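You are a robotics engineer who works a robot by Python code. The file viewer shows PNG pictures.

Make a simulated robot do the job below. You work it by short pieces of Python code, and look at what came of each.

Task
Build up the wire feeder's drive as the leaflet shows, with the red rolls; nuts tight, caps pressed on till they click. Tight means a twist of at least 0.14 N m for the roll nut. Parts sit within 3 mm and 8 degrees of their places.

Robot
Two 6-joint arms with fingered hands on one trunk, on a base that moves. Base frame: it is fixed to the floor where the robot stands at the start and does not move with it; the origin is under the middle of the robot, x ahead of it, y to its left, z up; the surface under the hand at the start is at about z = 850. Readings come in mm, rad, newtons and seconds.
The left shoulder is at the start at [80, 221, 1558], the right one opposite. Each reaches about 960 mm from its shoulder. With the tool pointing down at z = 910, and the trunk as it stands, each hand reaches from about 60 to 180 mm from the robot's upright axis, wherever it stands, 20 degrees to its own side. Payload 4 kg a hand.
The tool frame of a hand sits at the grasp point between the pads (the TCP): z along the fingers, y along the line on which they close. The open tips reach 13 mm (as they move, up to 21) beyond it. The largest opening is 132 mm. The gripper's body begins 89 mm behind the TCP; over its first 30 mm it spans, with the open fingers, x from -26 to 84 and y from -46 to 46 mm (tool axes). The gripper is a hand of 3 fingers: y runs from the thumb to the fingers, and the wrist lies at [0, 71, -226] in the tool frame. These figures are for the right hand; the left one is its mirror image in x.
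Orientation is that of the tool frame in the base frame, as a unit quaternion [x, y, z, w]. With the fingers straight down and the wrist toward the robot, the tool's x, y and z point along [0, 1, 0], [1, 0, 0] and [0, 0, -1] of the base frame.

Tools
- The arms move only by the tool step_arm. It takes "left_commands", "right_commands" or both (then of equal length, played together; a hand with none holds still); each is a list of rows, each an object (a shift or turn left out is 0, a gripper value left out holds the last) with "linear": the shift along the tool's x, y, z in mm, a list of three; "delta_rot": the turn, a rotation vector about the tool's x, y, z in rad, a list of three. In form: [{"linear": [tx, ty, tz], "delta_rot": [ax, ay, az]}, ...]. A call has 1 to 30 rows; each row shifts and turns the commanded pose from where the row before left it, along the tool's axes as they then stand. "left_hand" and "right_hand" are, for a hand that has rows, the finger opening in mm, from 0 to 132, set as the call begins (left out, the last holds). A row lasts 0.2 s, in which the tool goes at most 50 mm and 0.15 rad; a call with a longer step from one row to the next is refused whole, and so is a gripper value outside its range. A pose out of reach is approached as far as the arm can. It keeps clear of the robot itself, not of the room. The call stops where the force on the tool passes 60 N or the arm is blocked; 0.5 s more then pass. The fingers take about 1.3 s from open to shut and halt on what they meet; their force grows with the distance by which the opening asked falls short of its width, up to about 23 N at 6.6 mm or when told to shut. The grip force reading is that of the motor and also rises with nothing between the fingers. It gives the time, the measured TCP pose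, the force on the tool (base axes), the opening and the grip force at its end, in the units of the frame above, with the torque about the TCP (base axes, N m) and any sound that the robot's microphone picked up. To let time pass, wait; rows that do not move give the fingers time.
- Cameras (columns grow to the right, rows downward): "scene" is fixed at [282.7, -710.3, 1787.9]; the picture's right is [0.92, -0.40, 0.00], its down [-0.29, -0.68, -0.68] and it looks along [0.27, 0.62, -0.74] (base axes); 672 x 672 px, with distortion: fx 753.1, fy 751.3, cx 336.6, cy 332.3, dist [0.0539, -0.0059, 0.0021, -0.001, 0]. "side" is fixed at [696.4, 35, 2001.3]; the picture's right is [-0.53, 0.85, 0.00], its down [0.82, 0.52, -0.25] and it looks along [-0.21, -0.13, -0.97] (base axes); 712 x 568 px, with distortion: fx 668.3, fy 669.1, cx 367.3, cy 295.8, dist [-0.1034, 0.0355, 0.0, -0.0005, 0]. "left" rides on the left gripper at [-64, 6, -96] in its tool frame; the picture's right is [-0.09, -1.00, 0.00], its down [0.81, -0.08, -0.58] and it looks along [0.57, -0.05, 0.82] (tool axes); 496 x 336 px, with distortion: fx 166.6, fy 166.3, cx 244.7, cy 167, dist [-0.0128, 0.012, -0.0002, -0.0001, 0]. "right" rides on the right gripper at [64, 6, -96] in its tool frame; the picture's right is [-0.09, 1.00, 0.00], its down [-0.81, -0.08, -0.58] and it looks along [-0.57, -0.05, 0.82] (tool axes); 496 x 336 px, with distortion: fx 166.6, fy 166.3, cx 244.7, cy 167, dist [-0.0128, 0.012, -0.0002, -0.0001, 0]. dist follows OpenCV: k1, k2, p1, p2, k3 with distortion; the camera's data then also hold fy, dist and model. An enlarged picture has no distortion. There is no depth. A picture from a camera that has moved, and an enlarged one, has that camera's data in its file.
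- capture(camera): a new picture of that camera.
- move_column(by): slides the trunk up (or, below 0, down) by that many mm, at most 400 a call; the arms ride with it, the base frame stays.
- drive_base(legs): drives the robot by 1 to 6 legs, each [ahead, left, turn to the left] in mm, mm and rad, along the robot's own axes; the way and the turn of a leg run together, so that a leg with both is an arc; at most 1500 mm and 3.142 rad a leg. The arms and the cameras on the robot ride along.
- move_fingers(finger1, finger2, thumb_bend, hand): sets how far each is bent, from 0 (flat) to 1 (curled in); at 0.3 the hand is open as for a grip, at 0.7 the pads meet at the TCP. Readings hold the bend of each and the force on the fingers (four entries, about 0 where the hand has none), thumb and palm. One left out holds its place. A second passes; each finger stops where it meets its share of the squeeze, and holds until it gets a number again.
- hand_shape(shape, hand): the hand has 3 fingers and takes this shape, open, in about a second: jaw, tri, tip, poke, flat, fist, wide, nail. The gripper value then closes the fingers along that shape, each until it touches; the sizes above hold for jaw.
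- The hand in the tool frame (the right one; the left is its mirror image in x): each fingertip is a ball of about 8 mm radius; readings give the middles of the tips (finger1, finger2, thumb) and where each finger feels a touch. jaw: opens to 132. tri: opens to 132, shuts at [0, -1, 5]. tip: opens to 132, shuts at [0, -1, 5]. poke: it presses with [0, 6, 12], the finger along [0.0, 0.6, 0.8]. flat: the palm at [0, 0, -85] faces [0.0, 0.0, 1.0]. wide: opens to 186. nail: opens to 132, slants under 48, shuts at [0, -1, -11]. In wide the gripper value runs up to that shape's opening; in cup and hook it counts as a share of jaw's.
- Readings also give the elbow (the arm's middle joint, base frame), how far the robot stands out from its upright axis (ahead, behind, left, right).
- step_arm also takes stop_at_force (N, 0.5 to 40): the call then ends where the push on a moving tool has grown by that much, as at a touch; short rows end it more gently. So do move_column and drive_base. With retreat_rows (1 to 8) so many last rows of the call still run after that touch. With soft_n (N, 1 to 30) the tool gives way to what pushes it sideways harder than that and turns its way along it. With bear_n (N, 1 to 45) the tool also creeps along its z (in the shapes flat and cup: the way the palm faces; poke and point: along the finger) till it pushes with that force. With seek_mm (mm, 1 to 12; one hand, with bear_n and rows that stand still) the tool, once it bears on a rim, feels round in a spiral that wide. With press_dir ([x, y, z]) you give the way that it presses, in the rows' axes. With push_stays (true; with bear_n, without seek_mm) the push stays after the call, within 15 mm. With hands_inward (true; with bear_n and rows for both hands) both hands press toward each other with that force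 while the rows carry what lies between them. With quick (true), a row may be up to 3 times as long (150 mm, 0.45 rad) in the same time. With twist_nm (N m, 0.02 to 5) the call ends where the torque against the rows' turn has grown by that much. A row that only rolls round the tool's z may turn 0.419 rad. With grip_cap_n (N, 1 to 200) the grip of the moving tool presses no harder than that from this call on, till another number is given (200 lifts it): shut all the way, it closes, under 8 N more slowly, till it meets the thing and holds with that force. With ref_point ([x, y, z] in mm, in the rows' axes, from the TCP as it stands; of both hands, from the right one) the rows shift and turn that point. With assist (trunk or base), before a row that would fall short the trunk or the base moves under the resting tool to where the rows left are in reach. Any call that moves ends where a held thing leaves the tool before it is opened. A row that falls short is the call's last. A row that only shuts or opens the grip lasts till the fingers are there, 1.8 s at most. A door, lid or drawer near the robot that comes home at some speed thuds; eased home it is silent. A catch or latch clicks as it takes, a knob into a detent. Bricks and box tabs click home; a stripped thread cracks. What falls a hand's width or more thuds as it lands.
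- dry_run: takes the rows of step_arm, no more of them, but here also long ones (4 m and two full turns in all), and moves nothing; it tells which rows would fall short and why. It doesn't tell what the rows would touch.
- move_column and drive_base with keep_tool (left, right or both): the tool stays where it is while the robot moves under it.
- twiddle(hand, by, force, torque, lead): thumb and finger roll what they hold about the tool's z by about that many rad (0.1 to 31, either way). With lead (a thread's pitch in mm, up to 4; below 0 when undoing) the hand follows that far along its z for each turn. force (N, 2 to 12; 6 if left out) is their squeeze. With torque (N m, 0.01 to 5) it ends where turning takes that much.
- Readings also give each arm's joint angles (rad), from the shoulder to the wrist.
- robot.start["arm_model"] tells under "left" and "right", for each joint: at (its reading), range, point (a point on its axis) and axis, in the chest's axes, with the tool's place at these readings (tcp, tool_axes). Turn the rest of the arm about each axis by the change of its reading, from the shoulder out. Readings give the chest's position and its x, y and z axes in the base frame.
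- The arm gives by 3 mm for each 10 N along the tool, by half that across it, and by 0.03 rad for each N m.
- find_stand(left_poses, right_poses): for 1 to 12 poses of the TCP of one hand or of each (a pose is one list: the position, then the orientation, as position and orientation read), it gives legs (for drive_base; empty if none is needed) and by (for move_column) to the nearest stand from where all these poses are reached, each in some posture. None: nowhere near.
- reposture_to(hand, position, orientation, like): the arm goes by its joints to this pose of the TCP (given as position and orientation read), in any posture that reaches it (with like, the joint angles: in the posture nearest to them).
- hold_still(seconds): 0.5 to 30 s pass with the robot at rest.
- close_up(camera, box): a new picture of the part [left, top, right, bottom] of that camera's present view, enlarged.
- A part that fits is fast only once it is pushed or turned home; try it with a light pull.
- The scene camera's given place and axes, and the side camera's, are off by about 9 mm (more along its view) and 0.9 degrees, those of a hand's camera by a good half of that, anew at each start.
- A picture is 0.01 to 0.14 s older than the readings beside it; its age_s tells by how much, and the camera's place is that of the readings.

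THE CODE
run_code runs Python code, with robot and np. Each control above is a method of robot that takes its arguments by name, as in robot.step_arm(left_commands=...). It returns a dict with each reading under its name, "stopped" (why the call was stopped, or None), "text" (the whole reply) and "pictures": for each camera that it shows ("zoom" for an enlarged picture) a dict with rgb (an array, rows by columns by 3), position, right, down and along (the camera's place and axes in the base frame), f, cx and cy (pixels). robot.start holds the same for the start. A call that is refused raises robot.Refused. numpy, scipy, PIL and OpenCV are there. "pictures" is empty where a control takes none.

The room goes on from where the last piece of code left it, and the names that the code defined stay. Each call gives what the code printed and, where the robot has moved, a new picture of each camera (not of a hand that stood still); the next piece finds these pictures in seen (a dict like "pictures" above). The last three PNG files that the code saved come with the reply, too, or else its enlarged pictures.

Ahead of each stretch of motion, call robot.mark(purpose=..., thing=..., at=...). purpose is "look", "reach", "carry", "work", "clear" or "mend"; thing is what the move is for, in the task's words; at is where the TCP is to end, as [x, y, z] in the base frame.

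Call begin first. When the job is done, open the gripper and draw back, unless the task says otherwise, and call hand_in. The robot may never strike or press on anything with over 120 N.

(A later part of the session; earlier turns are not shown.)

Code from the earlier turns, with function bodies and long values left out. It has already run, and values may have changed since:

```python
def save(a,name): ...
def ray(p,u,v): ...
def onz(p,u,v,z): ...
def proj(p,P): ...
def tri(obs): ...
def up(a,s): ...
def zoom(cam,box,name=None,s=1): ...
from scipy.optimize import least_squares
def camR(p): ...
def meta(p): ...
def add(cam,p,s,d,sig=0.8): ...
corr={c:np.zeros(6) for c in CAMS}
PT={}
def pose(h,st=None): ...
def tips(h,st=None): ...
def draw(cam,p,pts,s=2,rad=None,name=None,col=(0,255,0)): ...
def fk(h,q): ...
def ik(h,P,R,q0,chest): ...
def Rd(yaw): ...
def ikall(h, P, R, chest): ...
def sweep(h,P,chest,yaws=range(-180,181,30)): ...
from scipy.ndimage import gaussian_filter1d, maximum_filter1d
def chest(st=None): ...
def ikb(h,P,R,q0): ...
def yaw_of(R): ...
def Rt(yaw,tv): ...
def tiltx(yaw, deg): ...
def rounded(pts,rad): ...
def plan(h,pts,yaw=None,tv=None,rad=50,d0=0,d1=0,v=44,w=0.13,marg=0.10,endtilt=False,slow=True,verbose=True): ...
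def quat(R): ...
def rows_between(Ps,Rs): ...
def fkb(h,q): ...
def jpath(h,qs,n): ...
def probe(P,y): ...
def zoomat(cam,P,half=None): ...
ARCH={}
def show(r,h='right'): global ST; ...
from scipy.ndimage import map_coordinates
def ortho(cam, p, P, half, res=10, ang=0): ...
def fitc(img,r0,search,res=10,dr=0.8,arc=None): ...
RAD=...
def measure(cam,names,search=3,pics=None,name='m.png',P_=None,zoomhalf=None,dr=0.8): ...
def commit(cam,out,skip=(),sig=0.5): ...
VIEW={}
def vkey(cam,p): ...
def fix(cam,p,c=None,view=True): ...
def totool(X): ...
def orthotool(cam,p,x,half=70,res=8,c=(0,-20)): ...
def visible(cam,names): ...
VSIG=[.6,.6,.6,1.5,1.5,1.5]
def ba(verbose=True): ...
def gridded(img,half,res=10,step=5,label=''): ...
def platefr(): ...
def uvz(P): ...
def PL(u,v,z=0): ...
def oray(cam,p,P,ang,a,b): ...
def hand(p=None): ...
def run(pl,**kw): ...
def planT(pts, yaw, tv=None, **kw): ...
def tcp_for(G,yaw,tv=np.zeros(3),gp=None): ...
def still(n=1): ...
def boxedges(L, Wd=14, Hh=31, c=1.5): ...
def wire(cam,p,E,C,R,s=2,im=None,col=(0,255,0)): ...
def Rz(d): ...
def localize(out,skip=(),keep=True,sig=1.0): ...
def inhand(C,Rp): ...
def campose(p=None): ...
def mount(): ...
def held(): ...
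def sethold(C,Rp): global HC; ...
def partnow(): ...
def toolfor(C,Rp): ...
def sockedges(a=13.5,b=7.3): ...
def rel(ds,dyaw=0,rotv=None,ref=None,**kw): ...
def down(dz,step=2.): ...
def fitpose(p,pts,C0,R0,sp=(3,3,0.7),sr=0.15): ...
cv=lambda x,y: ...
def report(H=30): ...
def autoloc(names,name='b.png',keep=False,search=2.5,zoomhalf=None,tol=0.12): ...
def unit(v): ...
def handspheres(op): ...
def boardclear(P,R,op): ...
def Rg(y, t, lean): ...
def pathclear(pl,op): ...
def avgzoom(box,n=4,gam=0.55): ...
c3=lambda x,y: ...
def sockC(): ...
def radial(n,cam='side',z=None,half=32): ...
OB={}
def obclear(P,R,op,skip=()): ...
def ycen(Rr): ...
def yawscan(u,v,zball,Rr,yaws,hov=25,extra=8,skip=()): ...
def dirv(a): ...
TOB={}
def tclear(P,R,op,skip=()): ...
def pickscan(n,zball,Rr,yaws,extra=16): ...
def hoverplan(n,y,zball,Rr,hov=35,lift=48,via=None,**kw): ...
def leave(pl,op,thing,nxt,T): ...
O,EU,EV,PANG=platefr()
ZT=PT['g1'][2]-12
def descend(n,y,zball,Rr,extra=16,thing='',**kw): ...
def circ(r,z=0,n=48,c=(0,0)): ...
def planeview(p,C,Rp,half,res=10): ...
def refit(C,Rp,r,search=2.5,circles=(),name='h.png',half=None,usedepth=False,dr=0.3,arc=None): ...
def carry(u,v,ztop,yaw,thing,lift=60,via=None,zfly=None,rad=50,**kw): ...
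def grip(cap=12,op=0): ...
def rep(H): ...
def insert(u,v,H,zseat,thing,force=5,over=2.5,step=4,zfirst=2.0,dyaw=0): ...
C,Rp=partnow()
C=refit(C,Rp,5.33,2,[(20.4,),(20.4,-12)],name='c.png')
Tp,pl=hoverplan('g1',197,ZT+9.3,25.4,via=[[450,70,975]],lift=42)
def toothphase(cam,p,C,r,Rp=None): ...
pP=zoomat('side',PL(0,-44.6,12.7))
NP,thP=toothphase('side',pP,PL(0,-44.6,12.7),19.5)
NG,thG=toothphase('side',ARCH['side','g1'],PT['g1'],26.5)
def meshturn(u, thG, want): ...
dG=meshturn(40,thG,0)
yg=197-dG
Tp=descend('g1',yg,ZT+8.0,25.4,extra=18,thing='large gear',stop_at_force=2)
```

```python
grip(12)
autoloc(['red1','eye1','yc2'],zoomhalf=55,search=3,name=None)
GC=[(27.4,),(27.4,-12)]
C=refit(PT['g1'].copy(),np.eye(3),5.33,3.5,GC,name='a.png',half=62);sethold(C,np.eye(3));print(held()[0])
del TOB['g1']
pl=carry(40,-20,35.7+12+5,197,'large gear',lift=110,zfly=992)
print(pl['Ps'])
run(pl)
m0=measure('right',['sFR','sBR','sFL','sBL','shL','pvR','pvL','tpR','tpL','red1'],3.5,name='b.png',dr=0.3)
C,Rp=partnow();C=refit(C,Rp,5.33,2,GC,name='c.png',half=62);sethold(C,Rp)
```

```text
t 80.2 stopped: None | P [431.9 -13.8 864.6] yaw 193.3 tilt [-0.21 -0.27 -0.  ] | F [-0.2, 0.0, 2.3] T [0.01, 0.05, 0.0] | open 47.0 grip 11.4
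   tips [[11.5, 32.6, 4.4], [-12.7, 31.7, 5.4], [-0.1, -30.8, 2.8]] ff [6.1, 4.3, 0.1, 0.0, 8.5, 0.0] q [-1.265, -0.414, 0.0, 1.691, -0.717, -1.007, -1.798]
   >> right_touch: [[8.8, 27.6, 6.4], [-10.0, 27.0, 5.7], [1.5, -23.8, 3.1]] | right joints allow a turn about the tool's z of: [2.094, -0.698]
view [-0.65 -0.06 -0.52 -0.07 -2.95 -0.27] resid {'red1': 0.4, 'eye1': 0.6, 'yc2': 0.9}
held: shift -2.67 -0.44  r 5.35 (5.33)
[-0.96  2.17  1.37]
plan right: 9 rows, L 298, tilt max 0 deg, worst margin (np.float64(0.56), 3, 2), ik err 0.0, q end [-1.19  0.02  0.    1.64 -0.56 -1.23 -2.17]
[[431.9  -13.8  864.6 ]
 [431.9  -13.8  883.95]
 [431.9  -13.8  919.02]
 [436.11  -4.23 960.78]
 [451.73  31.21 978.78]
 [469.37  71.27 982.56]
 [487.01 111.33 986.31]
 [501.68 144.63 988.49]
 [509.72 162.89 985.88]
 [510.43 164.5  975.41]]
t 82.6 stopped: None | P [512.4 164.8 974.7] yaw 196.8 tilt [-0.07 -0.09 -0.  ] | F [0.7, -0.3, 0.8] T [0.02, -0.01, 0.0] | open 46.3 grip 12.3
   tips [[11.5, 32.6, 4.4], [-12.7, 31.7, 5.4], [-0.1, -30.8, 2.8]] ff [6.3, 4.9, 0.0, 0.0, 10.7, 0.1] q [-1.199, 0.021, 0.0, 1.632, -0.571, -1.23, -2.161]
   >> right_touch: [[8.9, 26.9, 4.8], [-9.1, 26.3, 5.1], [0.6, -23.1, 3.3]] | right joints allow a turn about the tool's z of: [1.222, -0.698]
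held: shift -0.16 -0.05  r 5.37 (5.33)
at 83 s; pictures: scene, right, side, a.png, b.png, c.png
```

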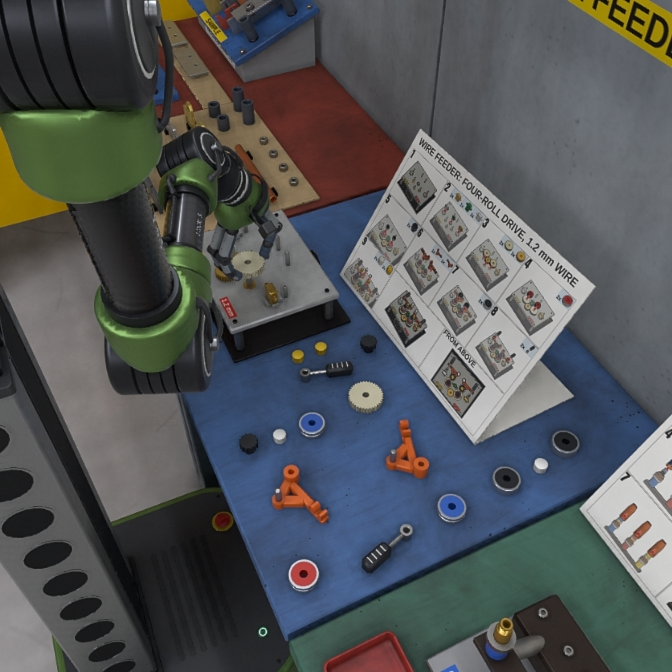

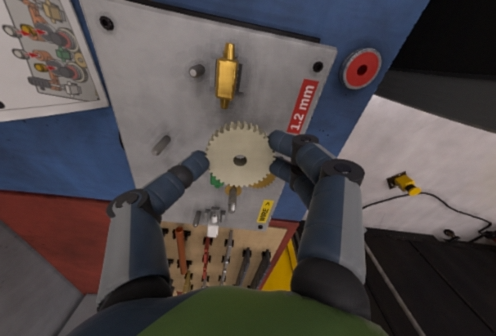

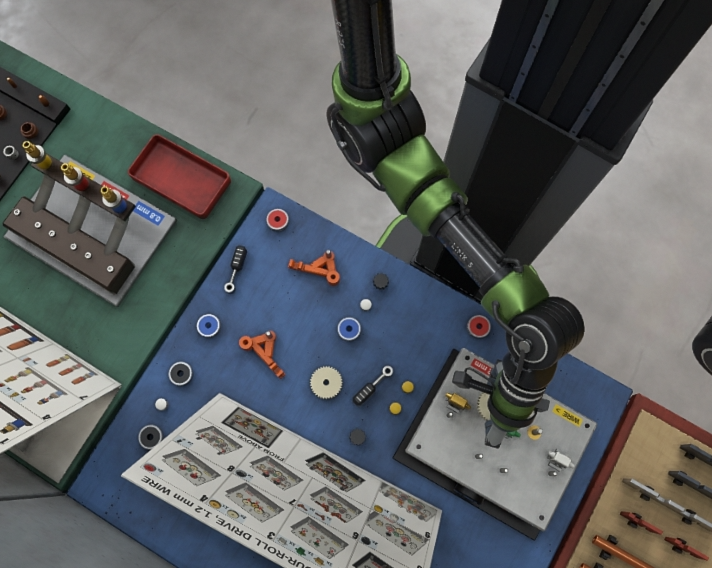

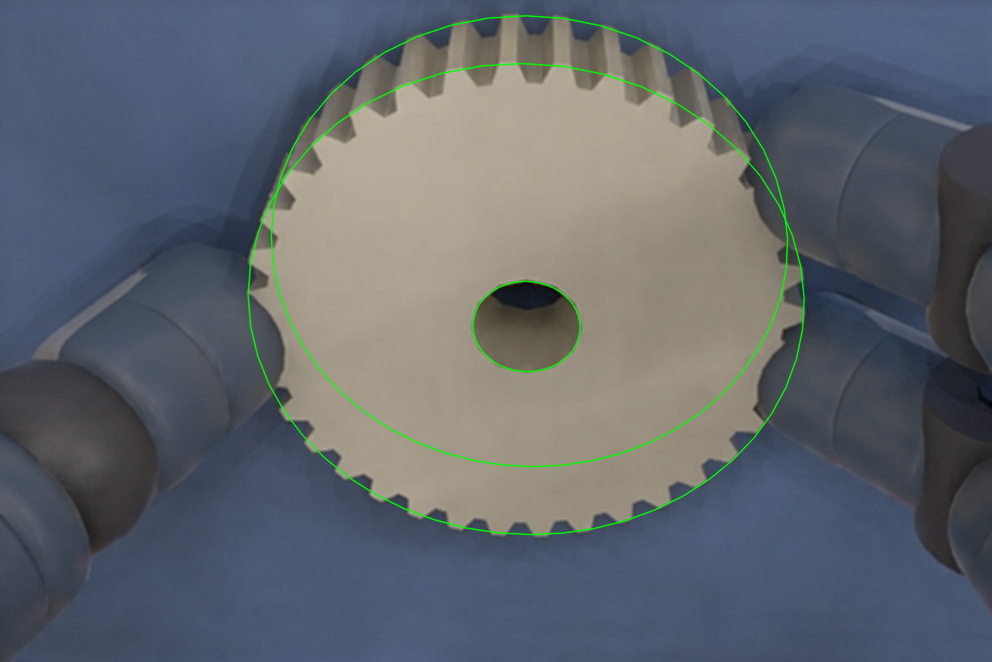

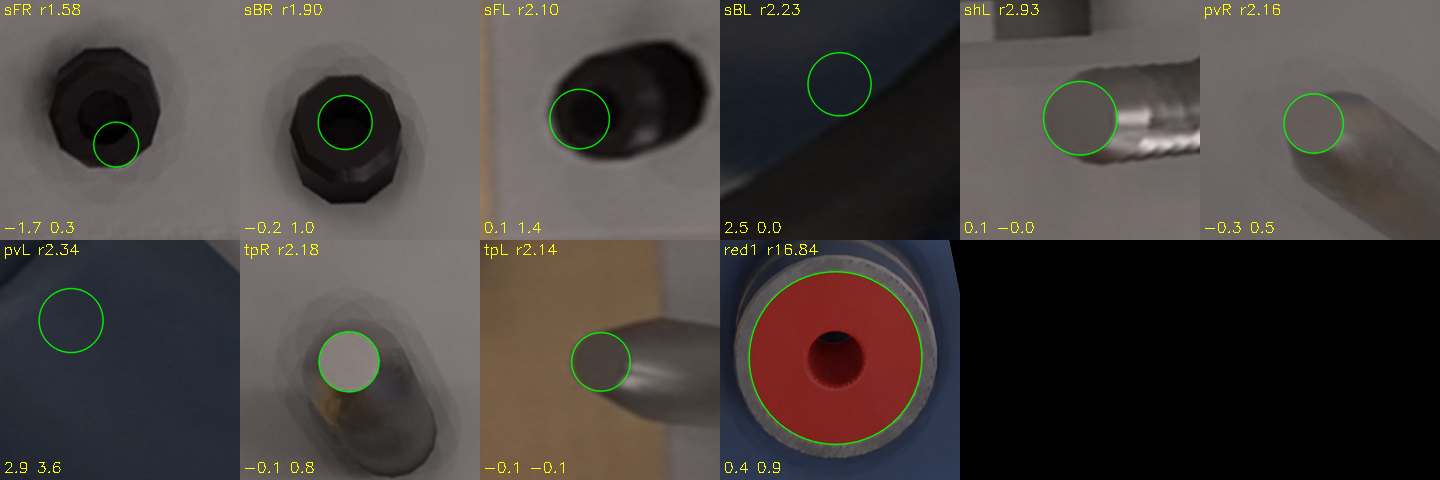

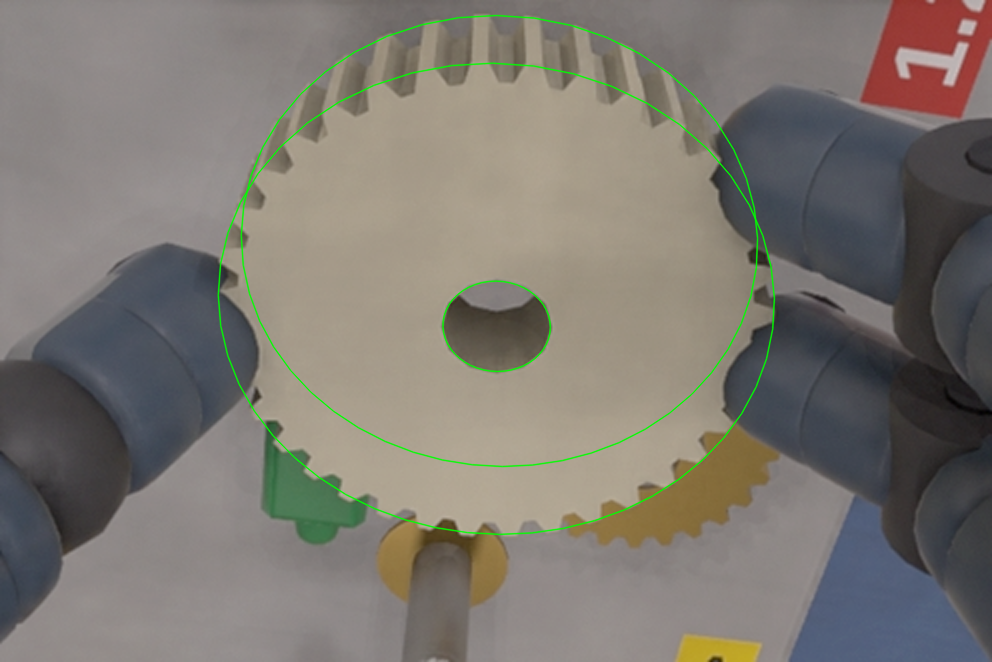

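```python
localize({k:m0[k] for k in ['sBR','shL','pvR','tpR','tpL','red1']})
def heldphase():
    C,Rp=partnow();p=zoomat('right',C,62)
    th=np.linspace(0,2*np.pi,720,endpoint=False);X=C+26.5*np.stack([np.cos(th),np.sin(th),0*th],1);uv=proj(fix('right',p),X)-.5
    g=map_coordinates(p['rgb'][...,0].astype(float),[uv[:,1],uv[:,0]],order=1);g-=gaussian_filter1d(g,20,mode='wrap')
    return np.degrees(-np.angle(np.fft.rfft(g)[36]))/36
ph=heldphase();dy=meshturn(40,ph,0);print(ph,thG+dG,dy)
insert(39.9,-20,12,0.7,'large gear',force=4,dyaw=dy if abs(dy)<3 else 0)
autoloc(['sBR','shL','pvR','tpR','red1'])
C,Rp=partnow();C=refit(C,Rp,5.33,2,GC,name='c.png',half=62);rep(12)
```

```text
view [ 0.28 -0.4  -1.   -0.22 -0.33  0.43] resid {'sBR': 1.1, 'shL': 0.6, 'pvR': 0.3, 'tpR': 0.6, 'tpL': 0.1, 'red1': 0.5}
3.7540484640017167 4.450892975736865 0.6968445117351507
top [ 40.82 -18.45  51.92] bottom [ 40.81 -18.46  39.92]
t 85.2 stopped: None | P [508. 166. 936.] yaw 197.4 tilt [-0.14 -0.18 -0.  ] | F [0.1, 0.1, 3.4] T [-0.04, -0.01, -0.02] | open 46.5 grip 11.9
   tips [[11.5, 32.6, 4.4], [-12.7, 31.7, 5.4], [-0.1, -30.8, 2.8]] ff [6.4, 5.3, 0.1, 0.0, 11.7, 0.1] q [-1.204, 0.028, 0.0, 1.508, -0.595, -1.131, -2.094]
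   >> right_touch: [[8.8, 26.5, 5.1], [-9.2, 26.0, 5.3], [1.8, -24.3, 3.1]] | right joints allow a turn about the tool's z of: [1.571, -0.698]
view [ 0.19 -0.37 -0.27 -0.65 -1.8   0.34] resid {'sBR': 1.5, 'shL': 0.8, 'pvR': 0.3, 'tpR': 1.0, 'red1': 0.9}
held: shift 0.19 0.29  r 5.42 (5.33)
top [ 40.03 -20.52  12.28] bottom [ 40.02 -20.55   0.28]
at 85 s; pictures: scene, right, side, b.png, c.png
```

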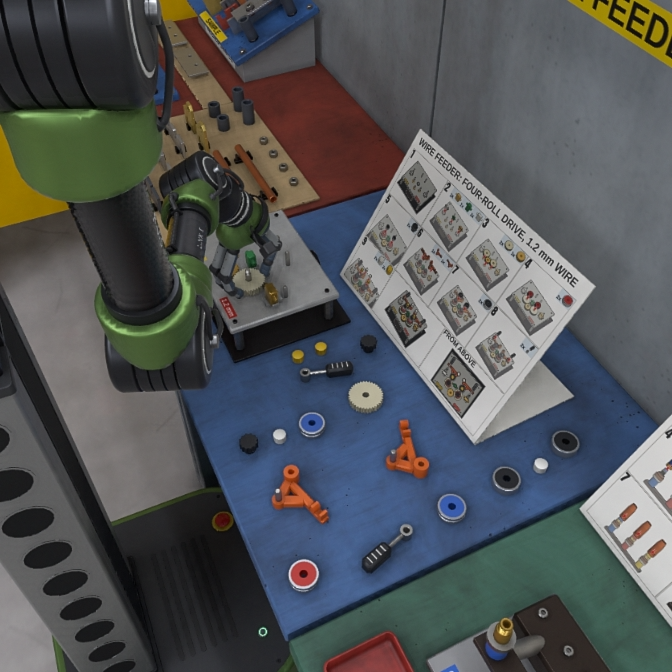

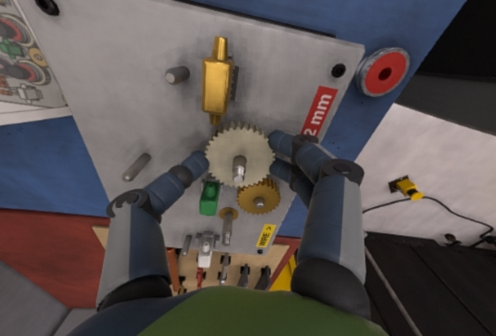

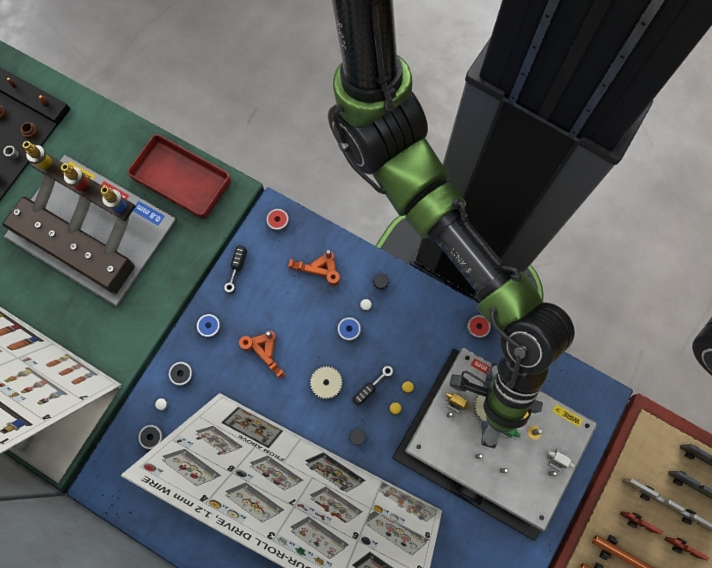

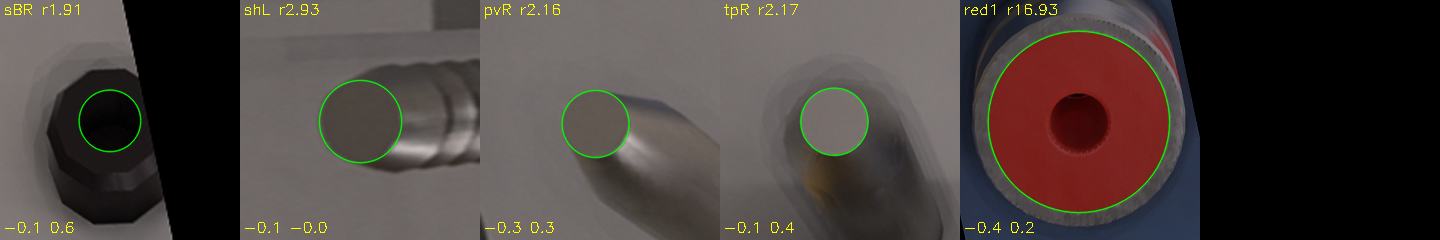

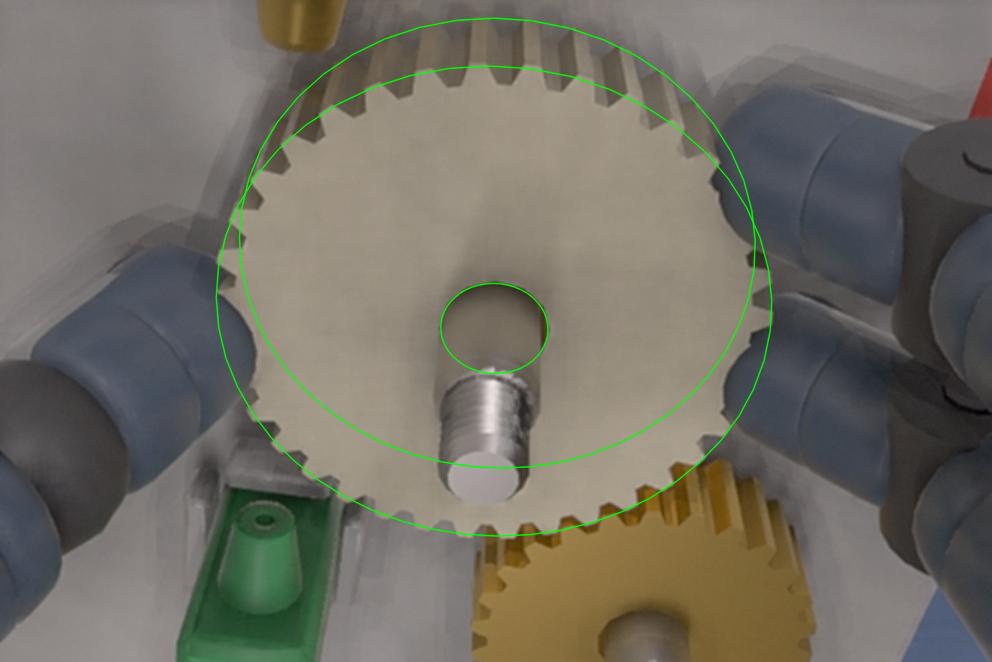

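```python
OB['gearR']=('c',40,-20,26.5,0,13)
_,thG2=toothphase('side',ARCH['side','g2'],PT['g2'],26.5);dG=meshturn(-40,thG2,0);yg=167-dG;print(dG)
Tp,pl=hoverplan('g2',yg,ZT+9.3,25.4,via=[[560,40,985]],lift=52)
print(pathclear(pl,60))
leave(pl,58,'large gear','second large gear',Tp)
m0=autoloc(['g2','blue1','eye1','yc1','yc2','aB_piv','wc1','g1'][:-1],search=4,zoomhalf=55)
print(hand()[0],Tp)
pP=zoomat('side',PL(20,-30,12.7));save(wire('side',pP,np.concatenate([circ(27.4),circ(5.3)]),PL(39.9,-20,12.7),np.eye(3),2),'a.png')
```

```text
2.9771241271481017
plan right: 11 rows, L 349, tilt max 0 deg, worst margin (np.float64(0.66), 0, 0), ik err 0.0, q end [-0.57 -0.23  0.    1.66 -0.6  -1.01 -2.08]
(64.1, 310.2)
t 86.6 stopped: None | P [510.  165.6 934.3] yaw 197.4 tilt [-0.16 -0.02 -0.  ] | F [1.5, 0.1, 4.5] T [-0.05, 0.14, 0.02] | open 57.9 grip 0.0
   tips [[12.1, 38.2, 5.3], [-12.1, 38.8, 4.3], [-0.3, -36.1, 3.2]] ff [1.9, 1.8, 0.0, 0.0, 0.0, 0.0] q [-1.203, 0.031, 0.0, 1.504, -0.592, -1.129, -2.096]
   >> right_touch: [[11.0, 39.1, 14.0], [-12.1, 39.4, 14.1], -] | right joints allow a turn about the tool's z of: [1.571, -0.698]
t 89.3 stopped: None | P [608.  -84.4 894.9] yaw 164.5 tilt [-0.04 -0.32 -0.  ] | F [0.0, 0.9, -0.1] T [0.01, 0.0, 0.0] | open 58.3 grip 0.1
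   tips [[12.6, 36.2, 5.1], [-11.6, 37.0, 4.9], [-0.2, -37.0, 3.6]] ff [0.0, 0.1, 0.0, 0.0, 0.1, 0.1] q [-0.578, -0.232, 0.0, 1.655, -0.609, -1.004, -2.068]
   >> right joints allow a turn about the tool's z of: [1.745, -0.524]
skipped ['eye1', 'aB_piv']
view [-0.38  0.13 -0.43 -1.05  1.99  0.34] resid {'g2': 1.2, 'blue1': 2.1, 'yc1': 14.3, 'yc2': 1.5, 'wc1': 0.6}
[607.51 -83.15 898.13] [608.   -84.42 865.73]
at 89 s; pictures: scene, right, side, b.png, a.png
```

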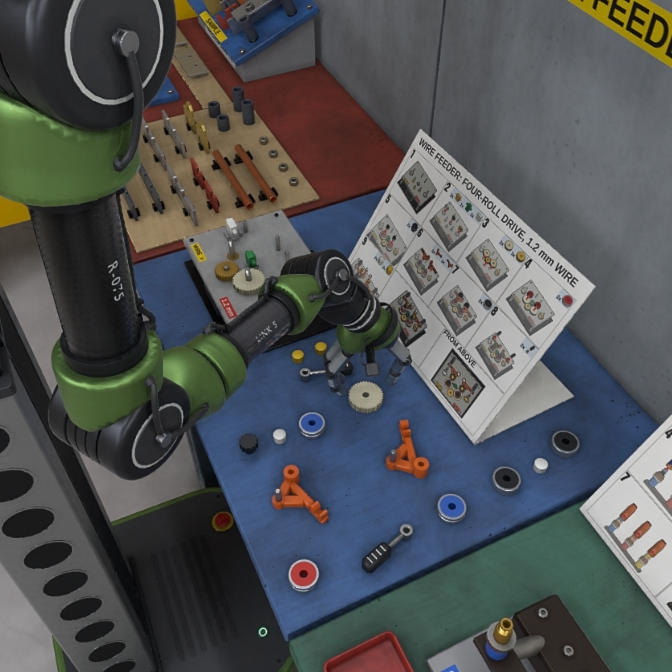

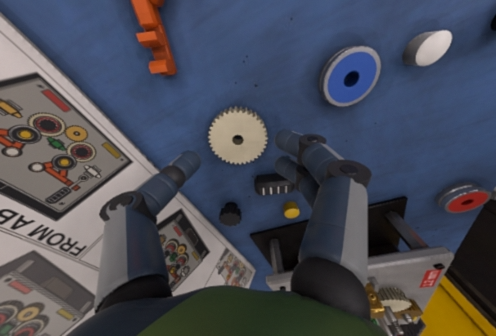

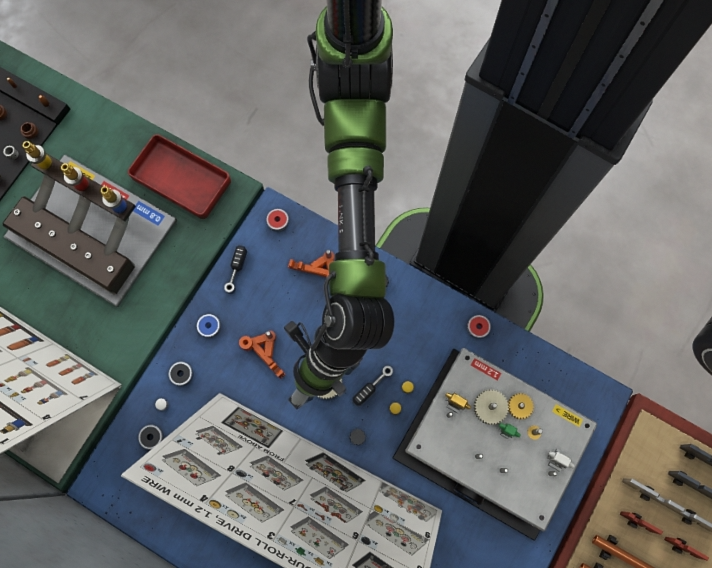

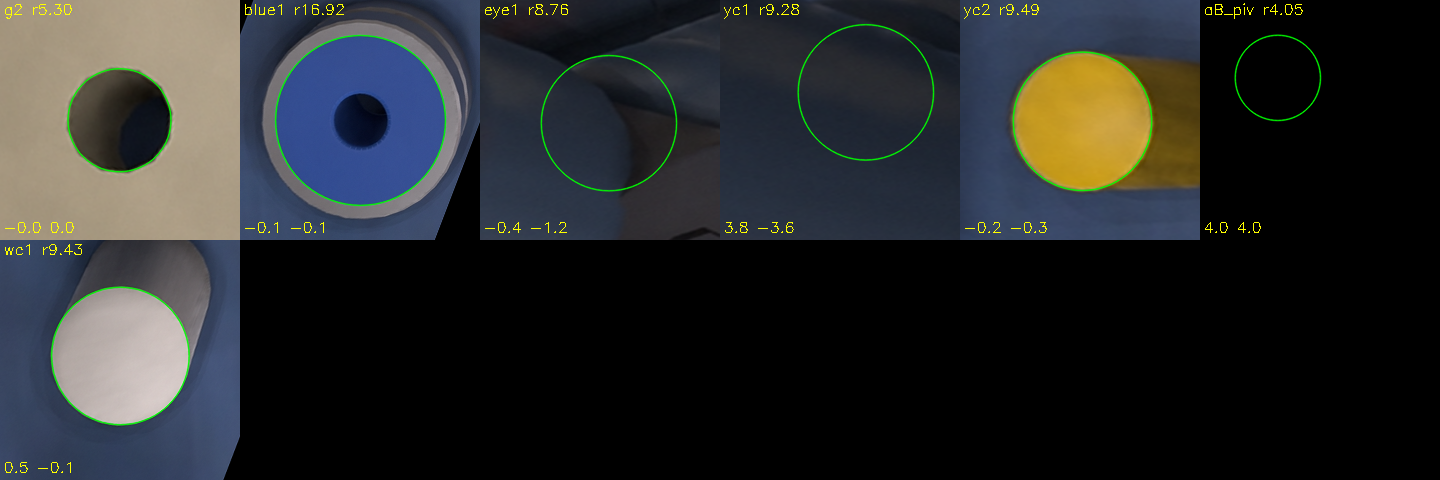

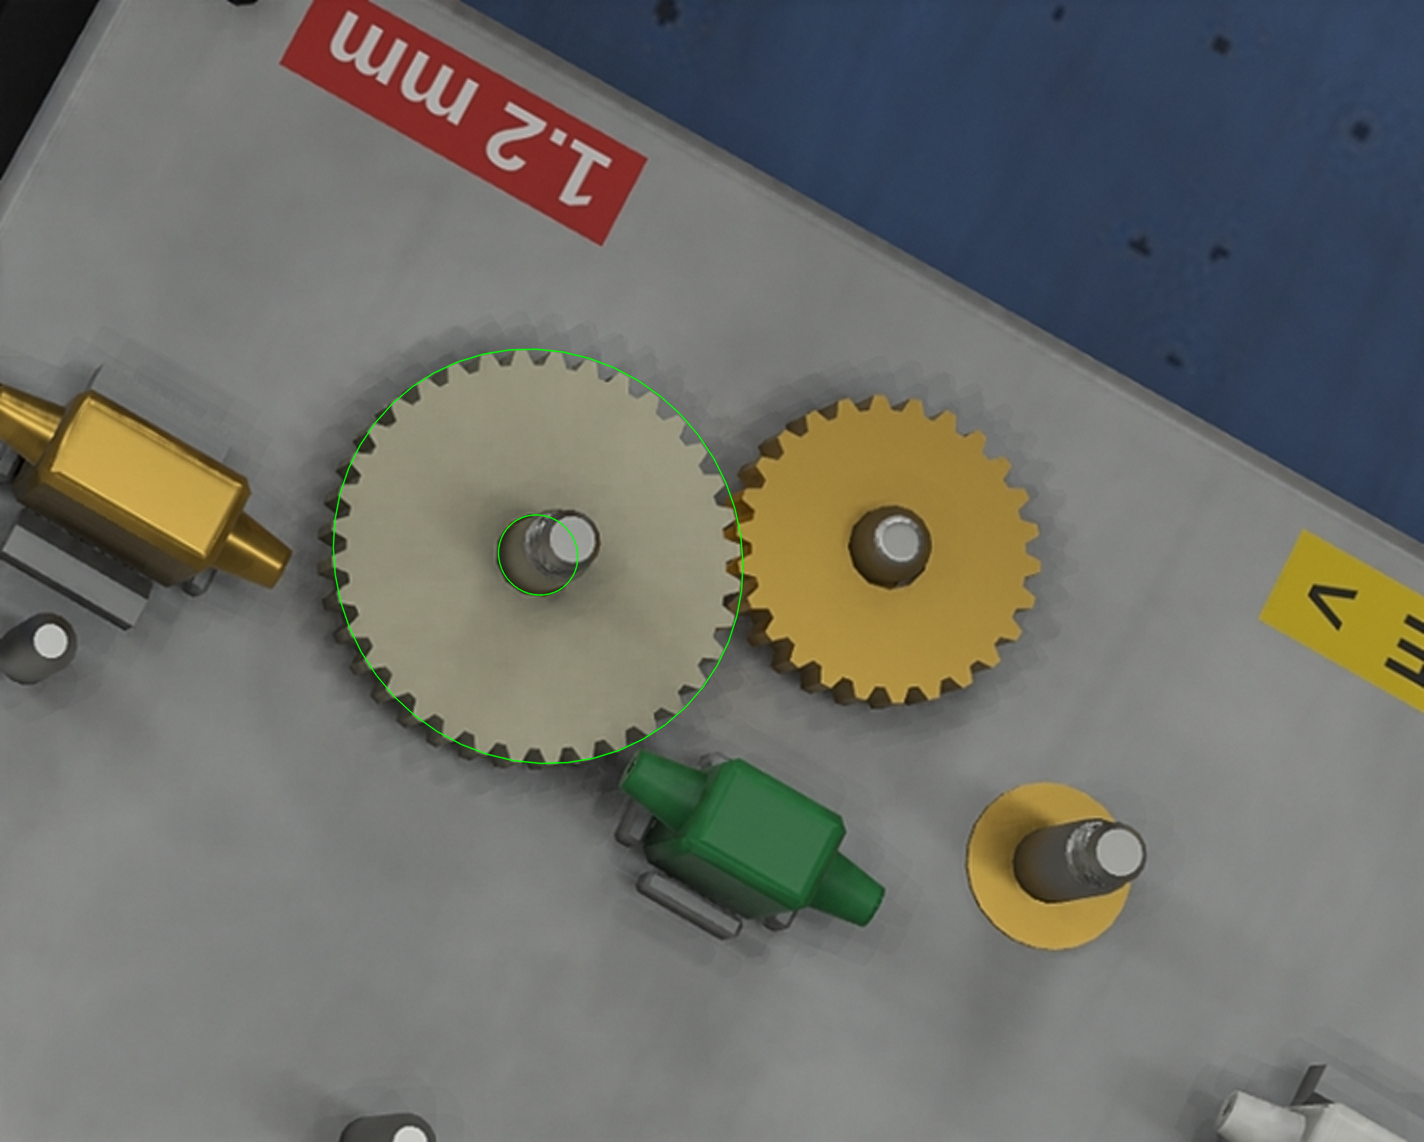

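```python
def localize(out,skip=(),keep=True,sig=1.0):
    ob=[(n,o) for n,o in out.items() if n not in skip]
    k=vkey('right',ob[0][1][0])
    while True:
        def res(x):
            r=[]
            for n,(p,u,v,Q,rr) in ob:
                r+=list((proj(fix('right',p,corr['right']+x,view=False),PT[n])-[u,v])/sig)
            return np.r_[r,x/np.array(VSIG)/1.2]
        s=least_squares(res,np.zeros(6),loss='soft_l1',f_scale=1.0)
        e=np.linalg.norm(s.fun[:-6].reshape(-1,2),axis=1)
        if e.max()>3 and len(ob)>2: print('dropped',ob[e.argmax()][0]);ob.pop(e.argmax())
        else: break
    VIEW[k]=s.x
    print('view',s.x,'resid',dict(zip([n for n,o in ob],e.round(1).tolist())))
    if keep: commit('right',dict(ob),sig=sig)
    return [n for n,o in ob]
def autoloc(names,name='b.png',keep=False,search=2.5,zoomhalf=None,tol=0.12):
    m=measure('right',names,search,name=name,dr=0.3,zoomhalf=zoomhalf)
    bad=[n for n in m if abs(m[n][4]-RAD[n])>max(tol,0.012*RAD[n])]
    if bad: print('skipped',bad)
    return localize(m,skip=bad,keep=keep)
autoloc(['g2','blue1','yc2','wc1'],search=3,zoomhalf=55,name=None)
Tp=descend('g2',yg,ZT+8.3,25.4,extra=18,thing='second large gear',stop_at_force=2)
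ok=autoloc(['g2','blue1','yc2','wc1'],zoomhalf=60,search=3,name=None)
print(hand()[0],Tp)
assert 'g2' in ok and np.linalg.norm((hand()[0]-Tp)[:2])<2.5 and hand()[0][2]-ZT<14.6
grip(12)
autoloc(['blue1','yc2','wc1'],zoomhalf=60,search=3,name=None)
C=refit(PT['g2'].copy(),np.eye(3),5.33,3.5,GC,name='a.png',half=62);sethold(C,np.eye(3));print(held()[0])
del TOB['g2']
pl=carry(-40,-20,35.7+12+5,167,'second large gear',lift=120,zfly=992)
print(pl['Ps'])
run(pl)
m0=measure('right',['sFR','sBR','sFL','sBL','shR','pvR','pvL','tpR','tpL','shP'],3.5,name='b.png',dr=0.3)
C,Rp=partnow();C=refit(C,Rp,5.33,2,GC,name='c.png',half=62);sethold(C,Rp)
```

```text
skipped ['yc2']
view [-0.21  0.2  -0.35  0.42  0.89  0.52] resid {'g2': 0.6, 'blue1': 2.3, 'wc1': 0.9}
plan right: 3 rows, L 33, tilt max 0 deg, worst margin (np.float64(0.93), 1, 0), ik err 0.0, q end [-0.56 -0.2   0.    1.52 -0.64 -0.92 -2.  ]
t 92.3 stopped: stopped in row 3 (right hand): the force on the tool changed by as much as was asked; the commanded pose now lies on the row's line, as far along as the tool got | P [611.3 -85.8 864.6] yaw 164.1 tilt [0.11 0.23 0.  ] | F [-0.2, 0.4, 1.1] T [0.0, -0.02, 0.0] | open 66.4 grip 0.0
   tips [[11.2, 40.6, 5.1], [-11.3, 40.8, 4.6], [0.7, -41.6, 4.2]] ff [0.1, 0.0, 0.1, 0.1, 0.8, 0.0] q [-0.565, -0.199, 0.0, 1.529, -0.637, -0.932, -2.012]
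   >> right_touch: [-, -, [-0.2, -47.2, 14.3]] | right joints allow a turn about the tool's z of: [5.411, -0.524] | stopped in row 3 (right hand): the force on the tool changed by as much as was asked; the commanded pose now lies on the row's line, as far along as the tool got
dropped blue1
view [-0.19  0.58  0.18 -0.3  -0.55  1.16] resid {'g2': 0.2, 'yc2': 0.3, 'wc1': 0.2}
[609.77 -84.58 865.86] [608.   -84.42 864.73]
t 93.1 stopped: None | P [611.2 -84.6 865.5] yaw 164.1 tilt [0.11 0.23 0.  ] | F [1.1, -0.1, 2.3] T [0.0, 0.01, 0.01] | open 49.3 grip 0.1
   tips [[11.6, 32.8, 4.6], [-11.5, 32.2, 4.1], [0.6, -34.1, 3.9]] ff [0.4, 0.2, 0.0, 0.1, 1.7, 0.1] q [-0.565, -0.201, 0.0, 1.532, -0.635, -0.932, -2.012]
   >> right_touch: [[11.1, 31.1, 12.8], [-8.8, 24.7, 4.6], [-0.3, -35.2, 12.0]] | right joints allow a turn about the tool's z of: [5.411, -0.524]
t 94.0 stopped: None | P [611.  -84.6 865.3] yaw 164.0 tilt [0.23 0.46 0.  ] | F [0.4, 0.9, -0.1] T [0.0, 0.01, 0.02] | open 45.4 grip 11.9
   tips [[12.3, 31.4, 4.8], [-12.4, 30.6, 5.4], [0.7, -32.4, 4.3]] ff [6.2, 5.5, 0.0, 0.1, 11.0, 0.1] q [-0.565, -0.201, 0.0, 1.531, -0.634, -0.934, -2.014]
   >> right_touch: [[10.3, 26.6, 5.6], [-9.8, 25.6, 5.4], [1.2, -25.2, 5.0]] | right joints allow a turn about the tool's z of: [5.411, -0.524]
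skipped ['yc2']
view [-0.95  0.37 -1.31  0.25  0.87  0.02] resid {'blue1': 1.0, 'wc1': 0.6}
held: shift 1.65 -0.16  r 5.38 (5.33)
[-0.54  0.66  2.64]
plan right: 13 rows, L 457, tilt max 0 deg, worst margin (np.float64(0.44), 5, 10), ik err 0.0, q end [-1.29  0.32  0.    1.24 -0.69 -1.53 -1.61]
[[611.   -84.6  865.3 ]
 [611.   -84.6  883.97]
 [611.   -84.6  917.3 ]
 [609.8  -80.83 959.43]
 [600.12 -50.46 984.58]
 [587.22  -9.99 986.53]
 [574.28  30.58 987.2 ]
 [561.35  71.15 987.87]
 [548.42 111.72 988.54]
 [535.49 152.29 989.2 ]
 [522.56 192.85 989.87]
 [512.13 225.55 989.49]
 [506.4  243.53 986.03]
 [505.77 245.52 976.12]]
t 97.8 stopped: None | P [506.4 245.6 975.1] yaw 166.9 tilt [-0.05  0.25  0.  ] | F [-0.7, 0.1, -0.4] T [-0.02, 0.04, 0.03] | open 45.3 grip 11.8
   tips [[12.3, 31.4, 4.8], [-12.4, 30.6, 5.4], [-0.4, -30.9, 3.9]] ff [5.5, 5.5, 0.0, 0.1, 11.0, 0.0] q [-1.295, 0.326, 0.0, 1.241, -0.693, -1.538, -1.602]
   >> right_touch: [[10.9, 25.5, 4.4], [-9.2, 23.6, 5.0], [0.5, -24.4, 4.7]] | right joints allow a turn about the tool's z of: [1.047, -1.222]
held: shift 0.17 -0.18  r 5.39 (5.33)
at 98 s; pictures: scene, right, side, a.png, b.png, c.png
```

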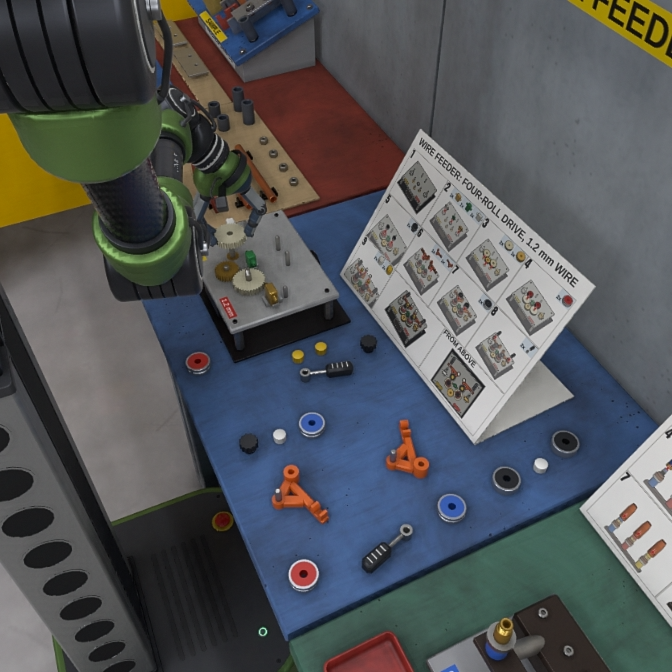

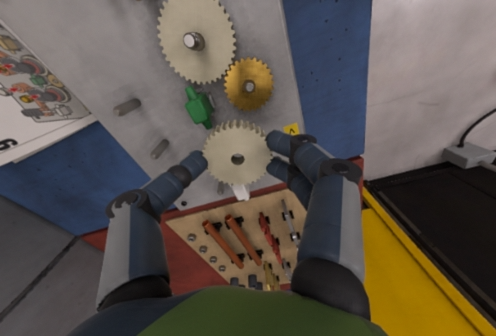

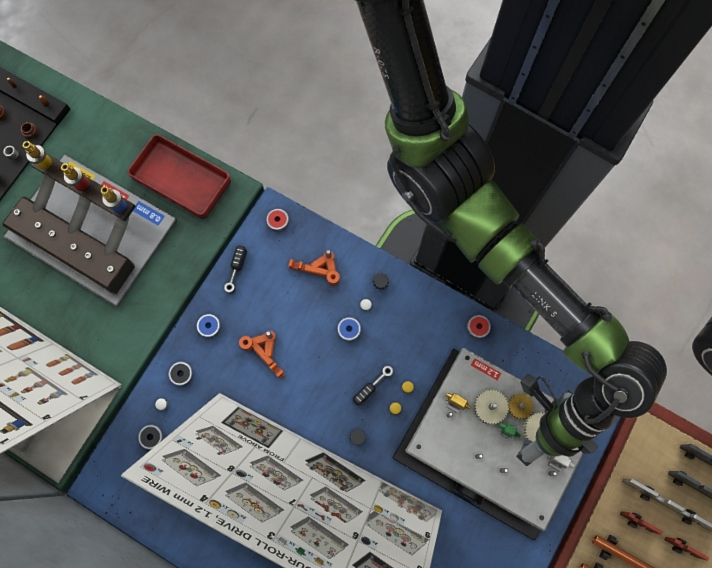

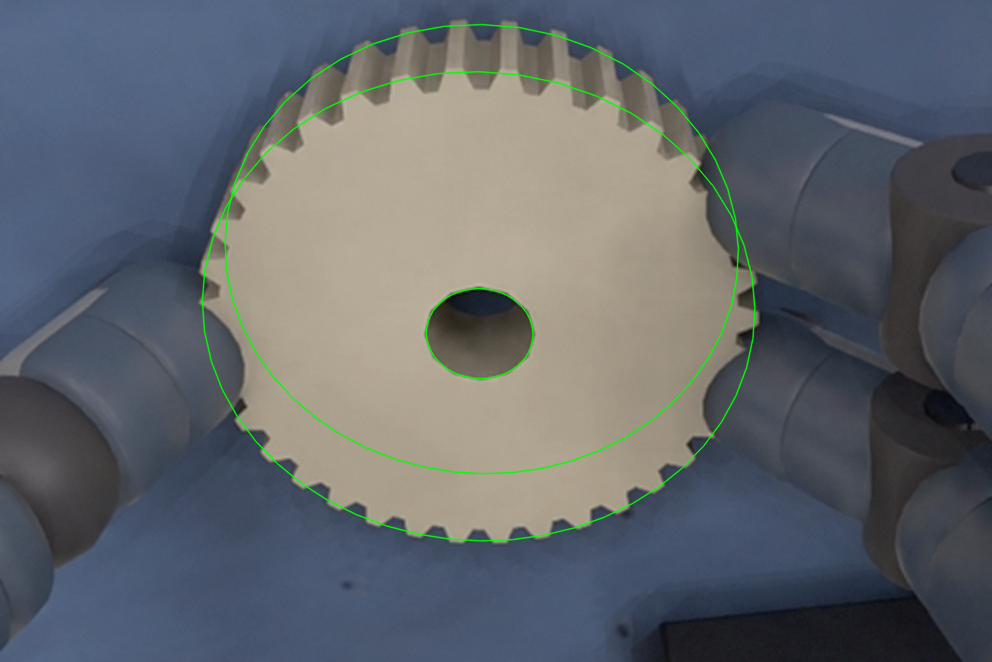

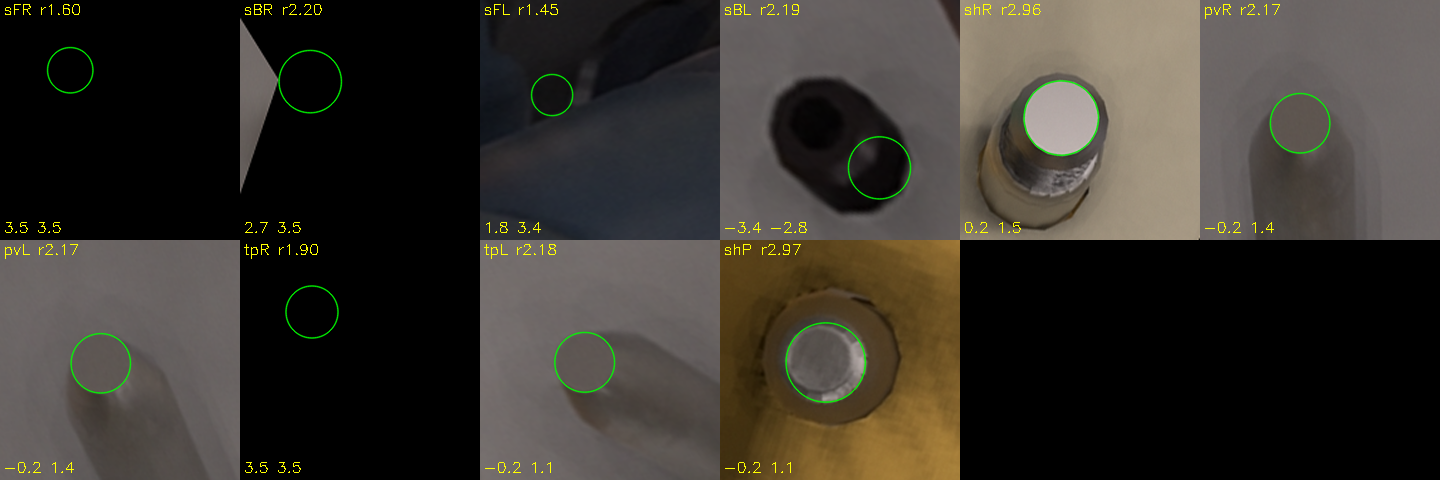

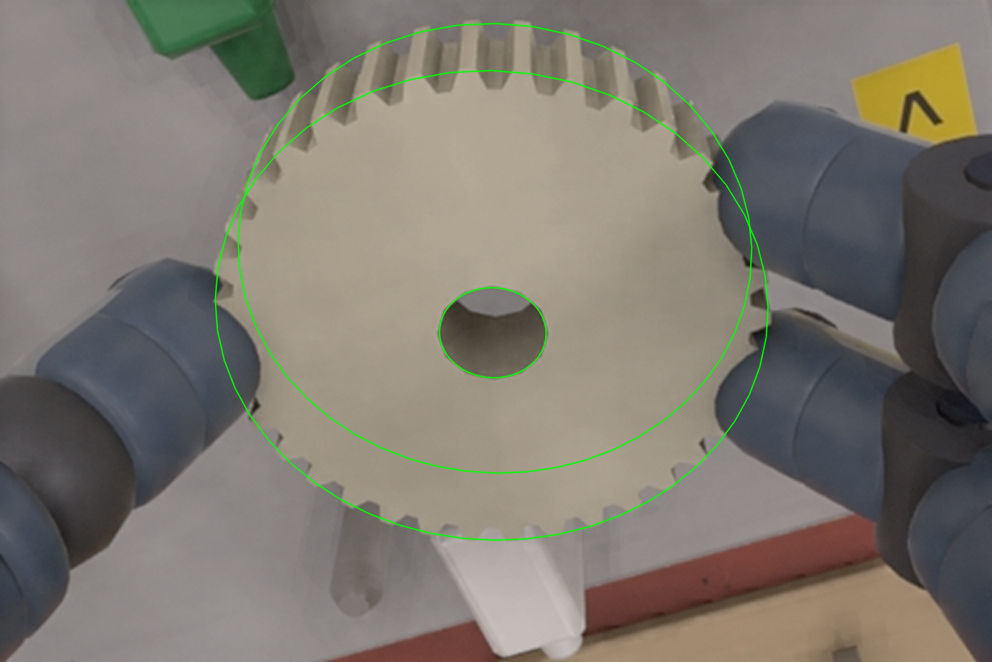

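```python
localize({k:m0[k] for k in ['shR','pvR','pvL','tpL']})
C,Rp=partnow();C=refit(C,Rp,5.335,1.5,GC,name=None,half=62,usedepth=True);sethold(C,Rp);print(held()[0])
ph=heldphase();dy=meshturn(-40,ph,0);print(ph,dy)
insert(-39.9,-20,12,0.7,'second large gear',force=4,dyaw=dy if abs(dy)<3 else 0,over=2)
autoloc(['shR','pvR','pvL','tpL'])
C,Rp=partnow();C=refit(C,Rp,5.33,2,GC,name='c.png',half=62);rep(12)
```

```text
view [-0.17 -0.83 -1.15  0.41 -1.04  0.6 ] resid {'shR': 0.4, 'pvR': 0.4, 'pvL': 0.5, 'tpL': 0.2}
held: shift -0.00 0.00  r 5.39 (5.33)
[0.24 0.56 1.6 ]
4.629631273630855 1.006040954077008
top [-39.34 -19.8   52.07] bottom [-39.32 -19.77  40.07]
t 100.3 stopped: None | P [504.7 246.5 935.2] yaw 167.8 tilt [0.03 0.32 0.  ] | F [0.1, -0.5, 2.8] T [0.02, 0.05, 0.01] | open 45.2 grip 11.8
   tips [[11.8, 30.4, 5.7], [-12.4, 30.6, 5.4], [0.0, -31.5, 3.8]] ff [6.0, 5.6, 0.0, 0.0, 11.3, 0.1] q [-1.295, 0.351, 0.0, 1.086, -0.7, -1.429, -1.532]
   >> right_touch: [[11.3, 24.9, 4.2], [-8.7, 24.1, 5.0], [1.3, -24.8, 4.4]] | right joints allow a turn about the tool's z of: [4.712, -1.222]
view [-0.05 -0.46  0.12  0.28 -0.48  0.25] resid {'shR': 0.2, 'pvR': 0.3, 'pvL': 0.3, 'tpL': 0.4}
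held: shift 0.08 -0.03  r 5.36 (5.33)
top [-40.71 -19.84  12.36] bottom [-40.68 -19.83   0.36]
at 100 s; pictures: scene, right, side, b.png, c.png
```

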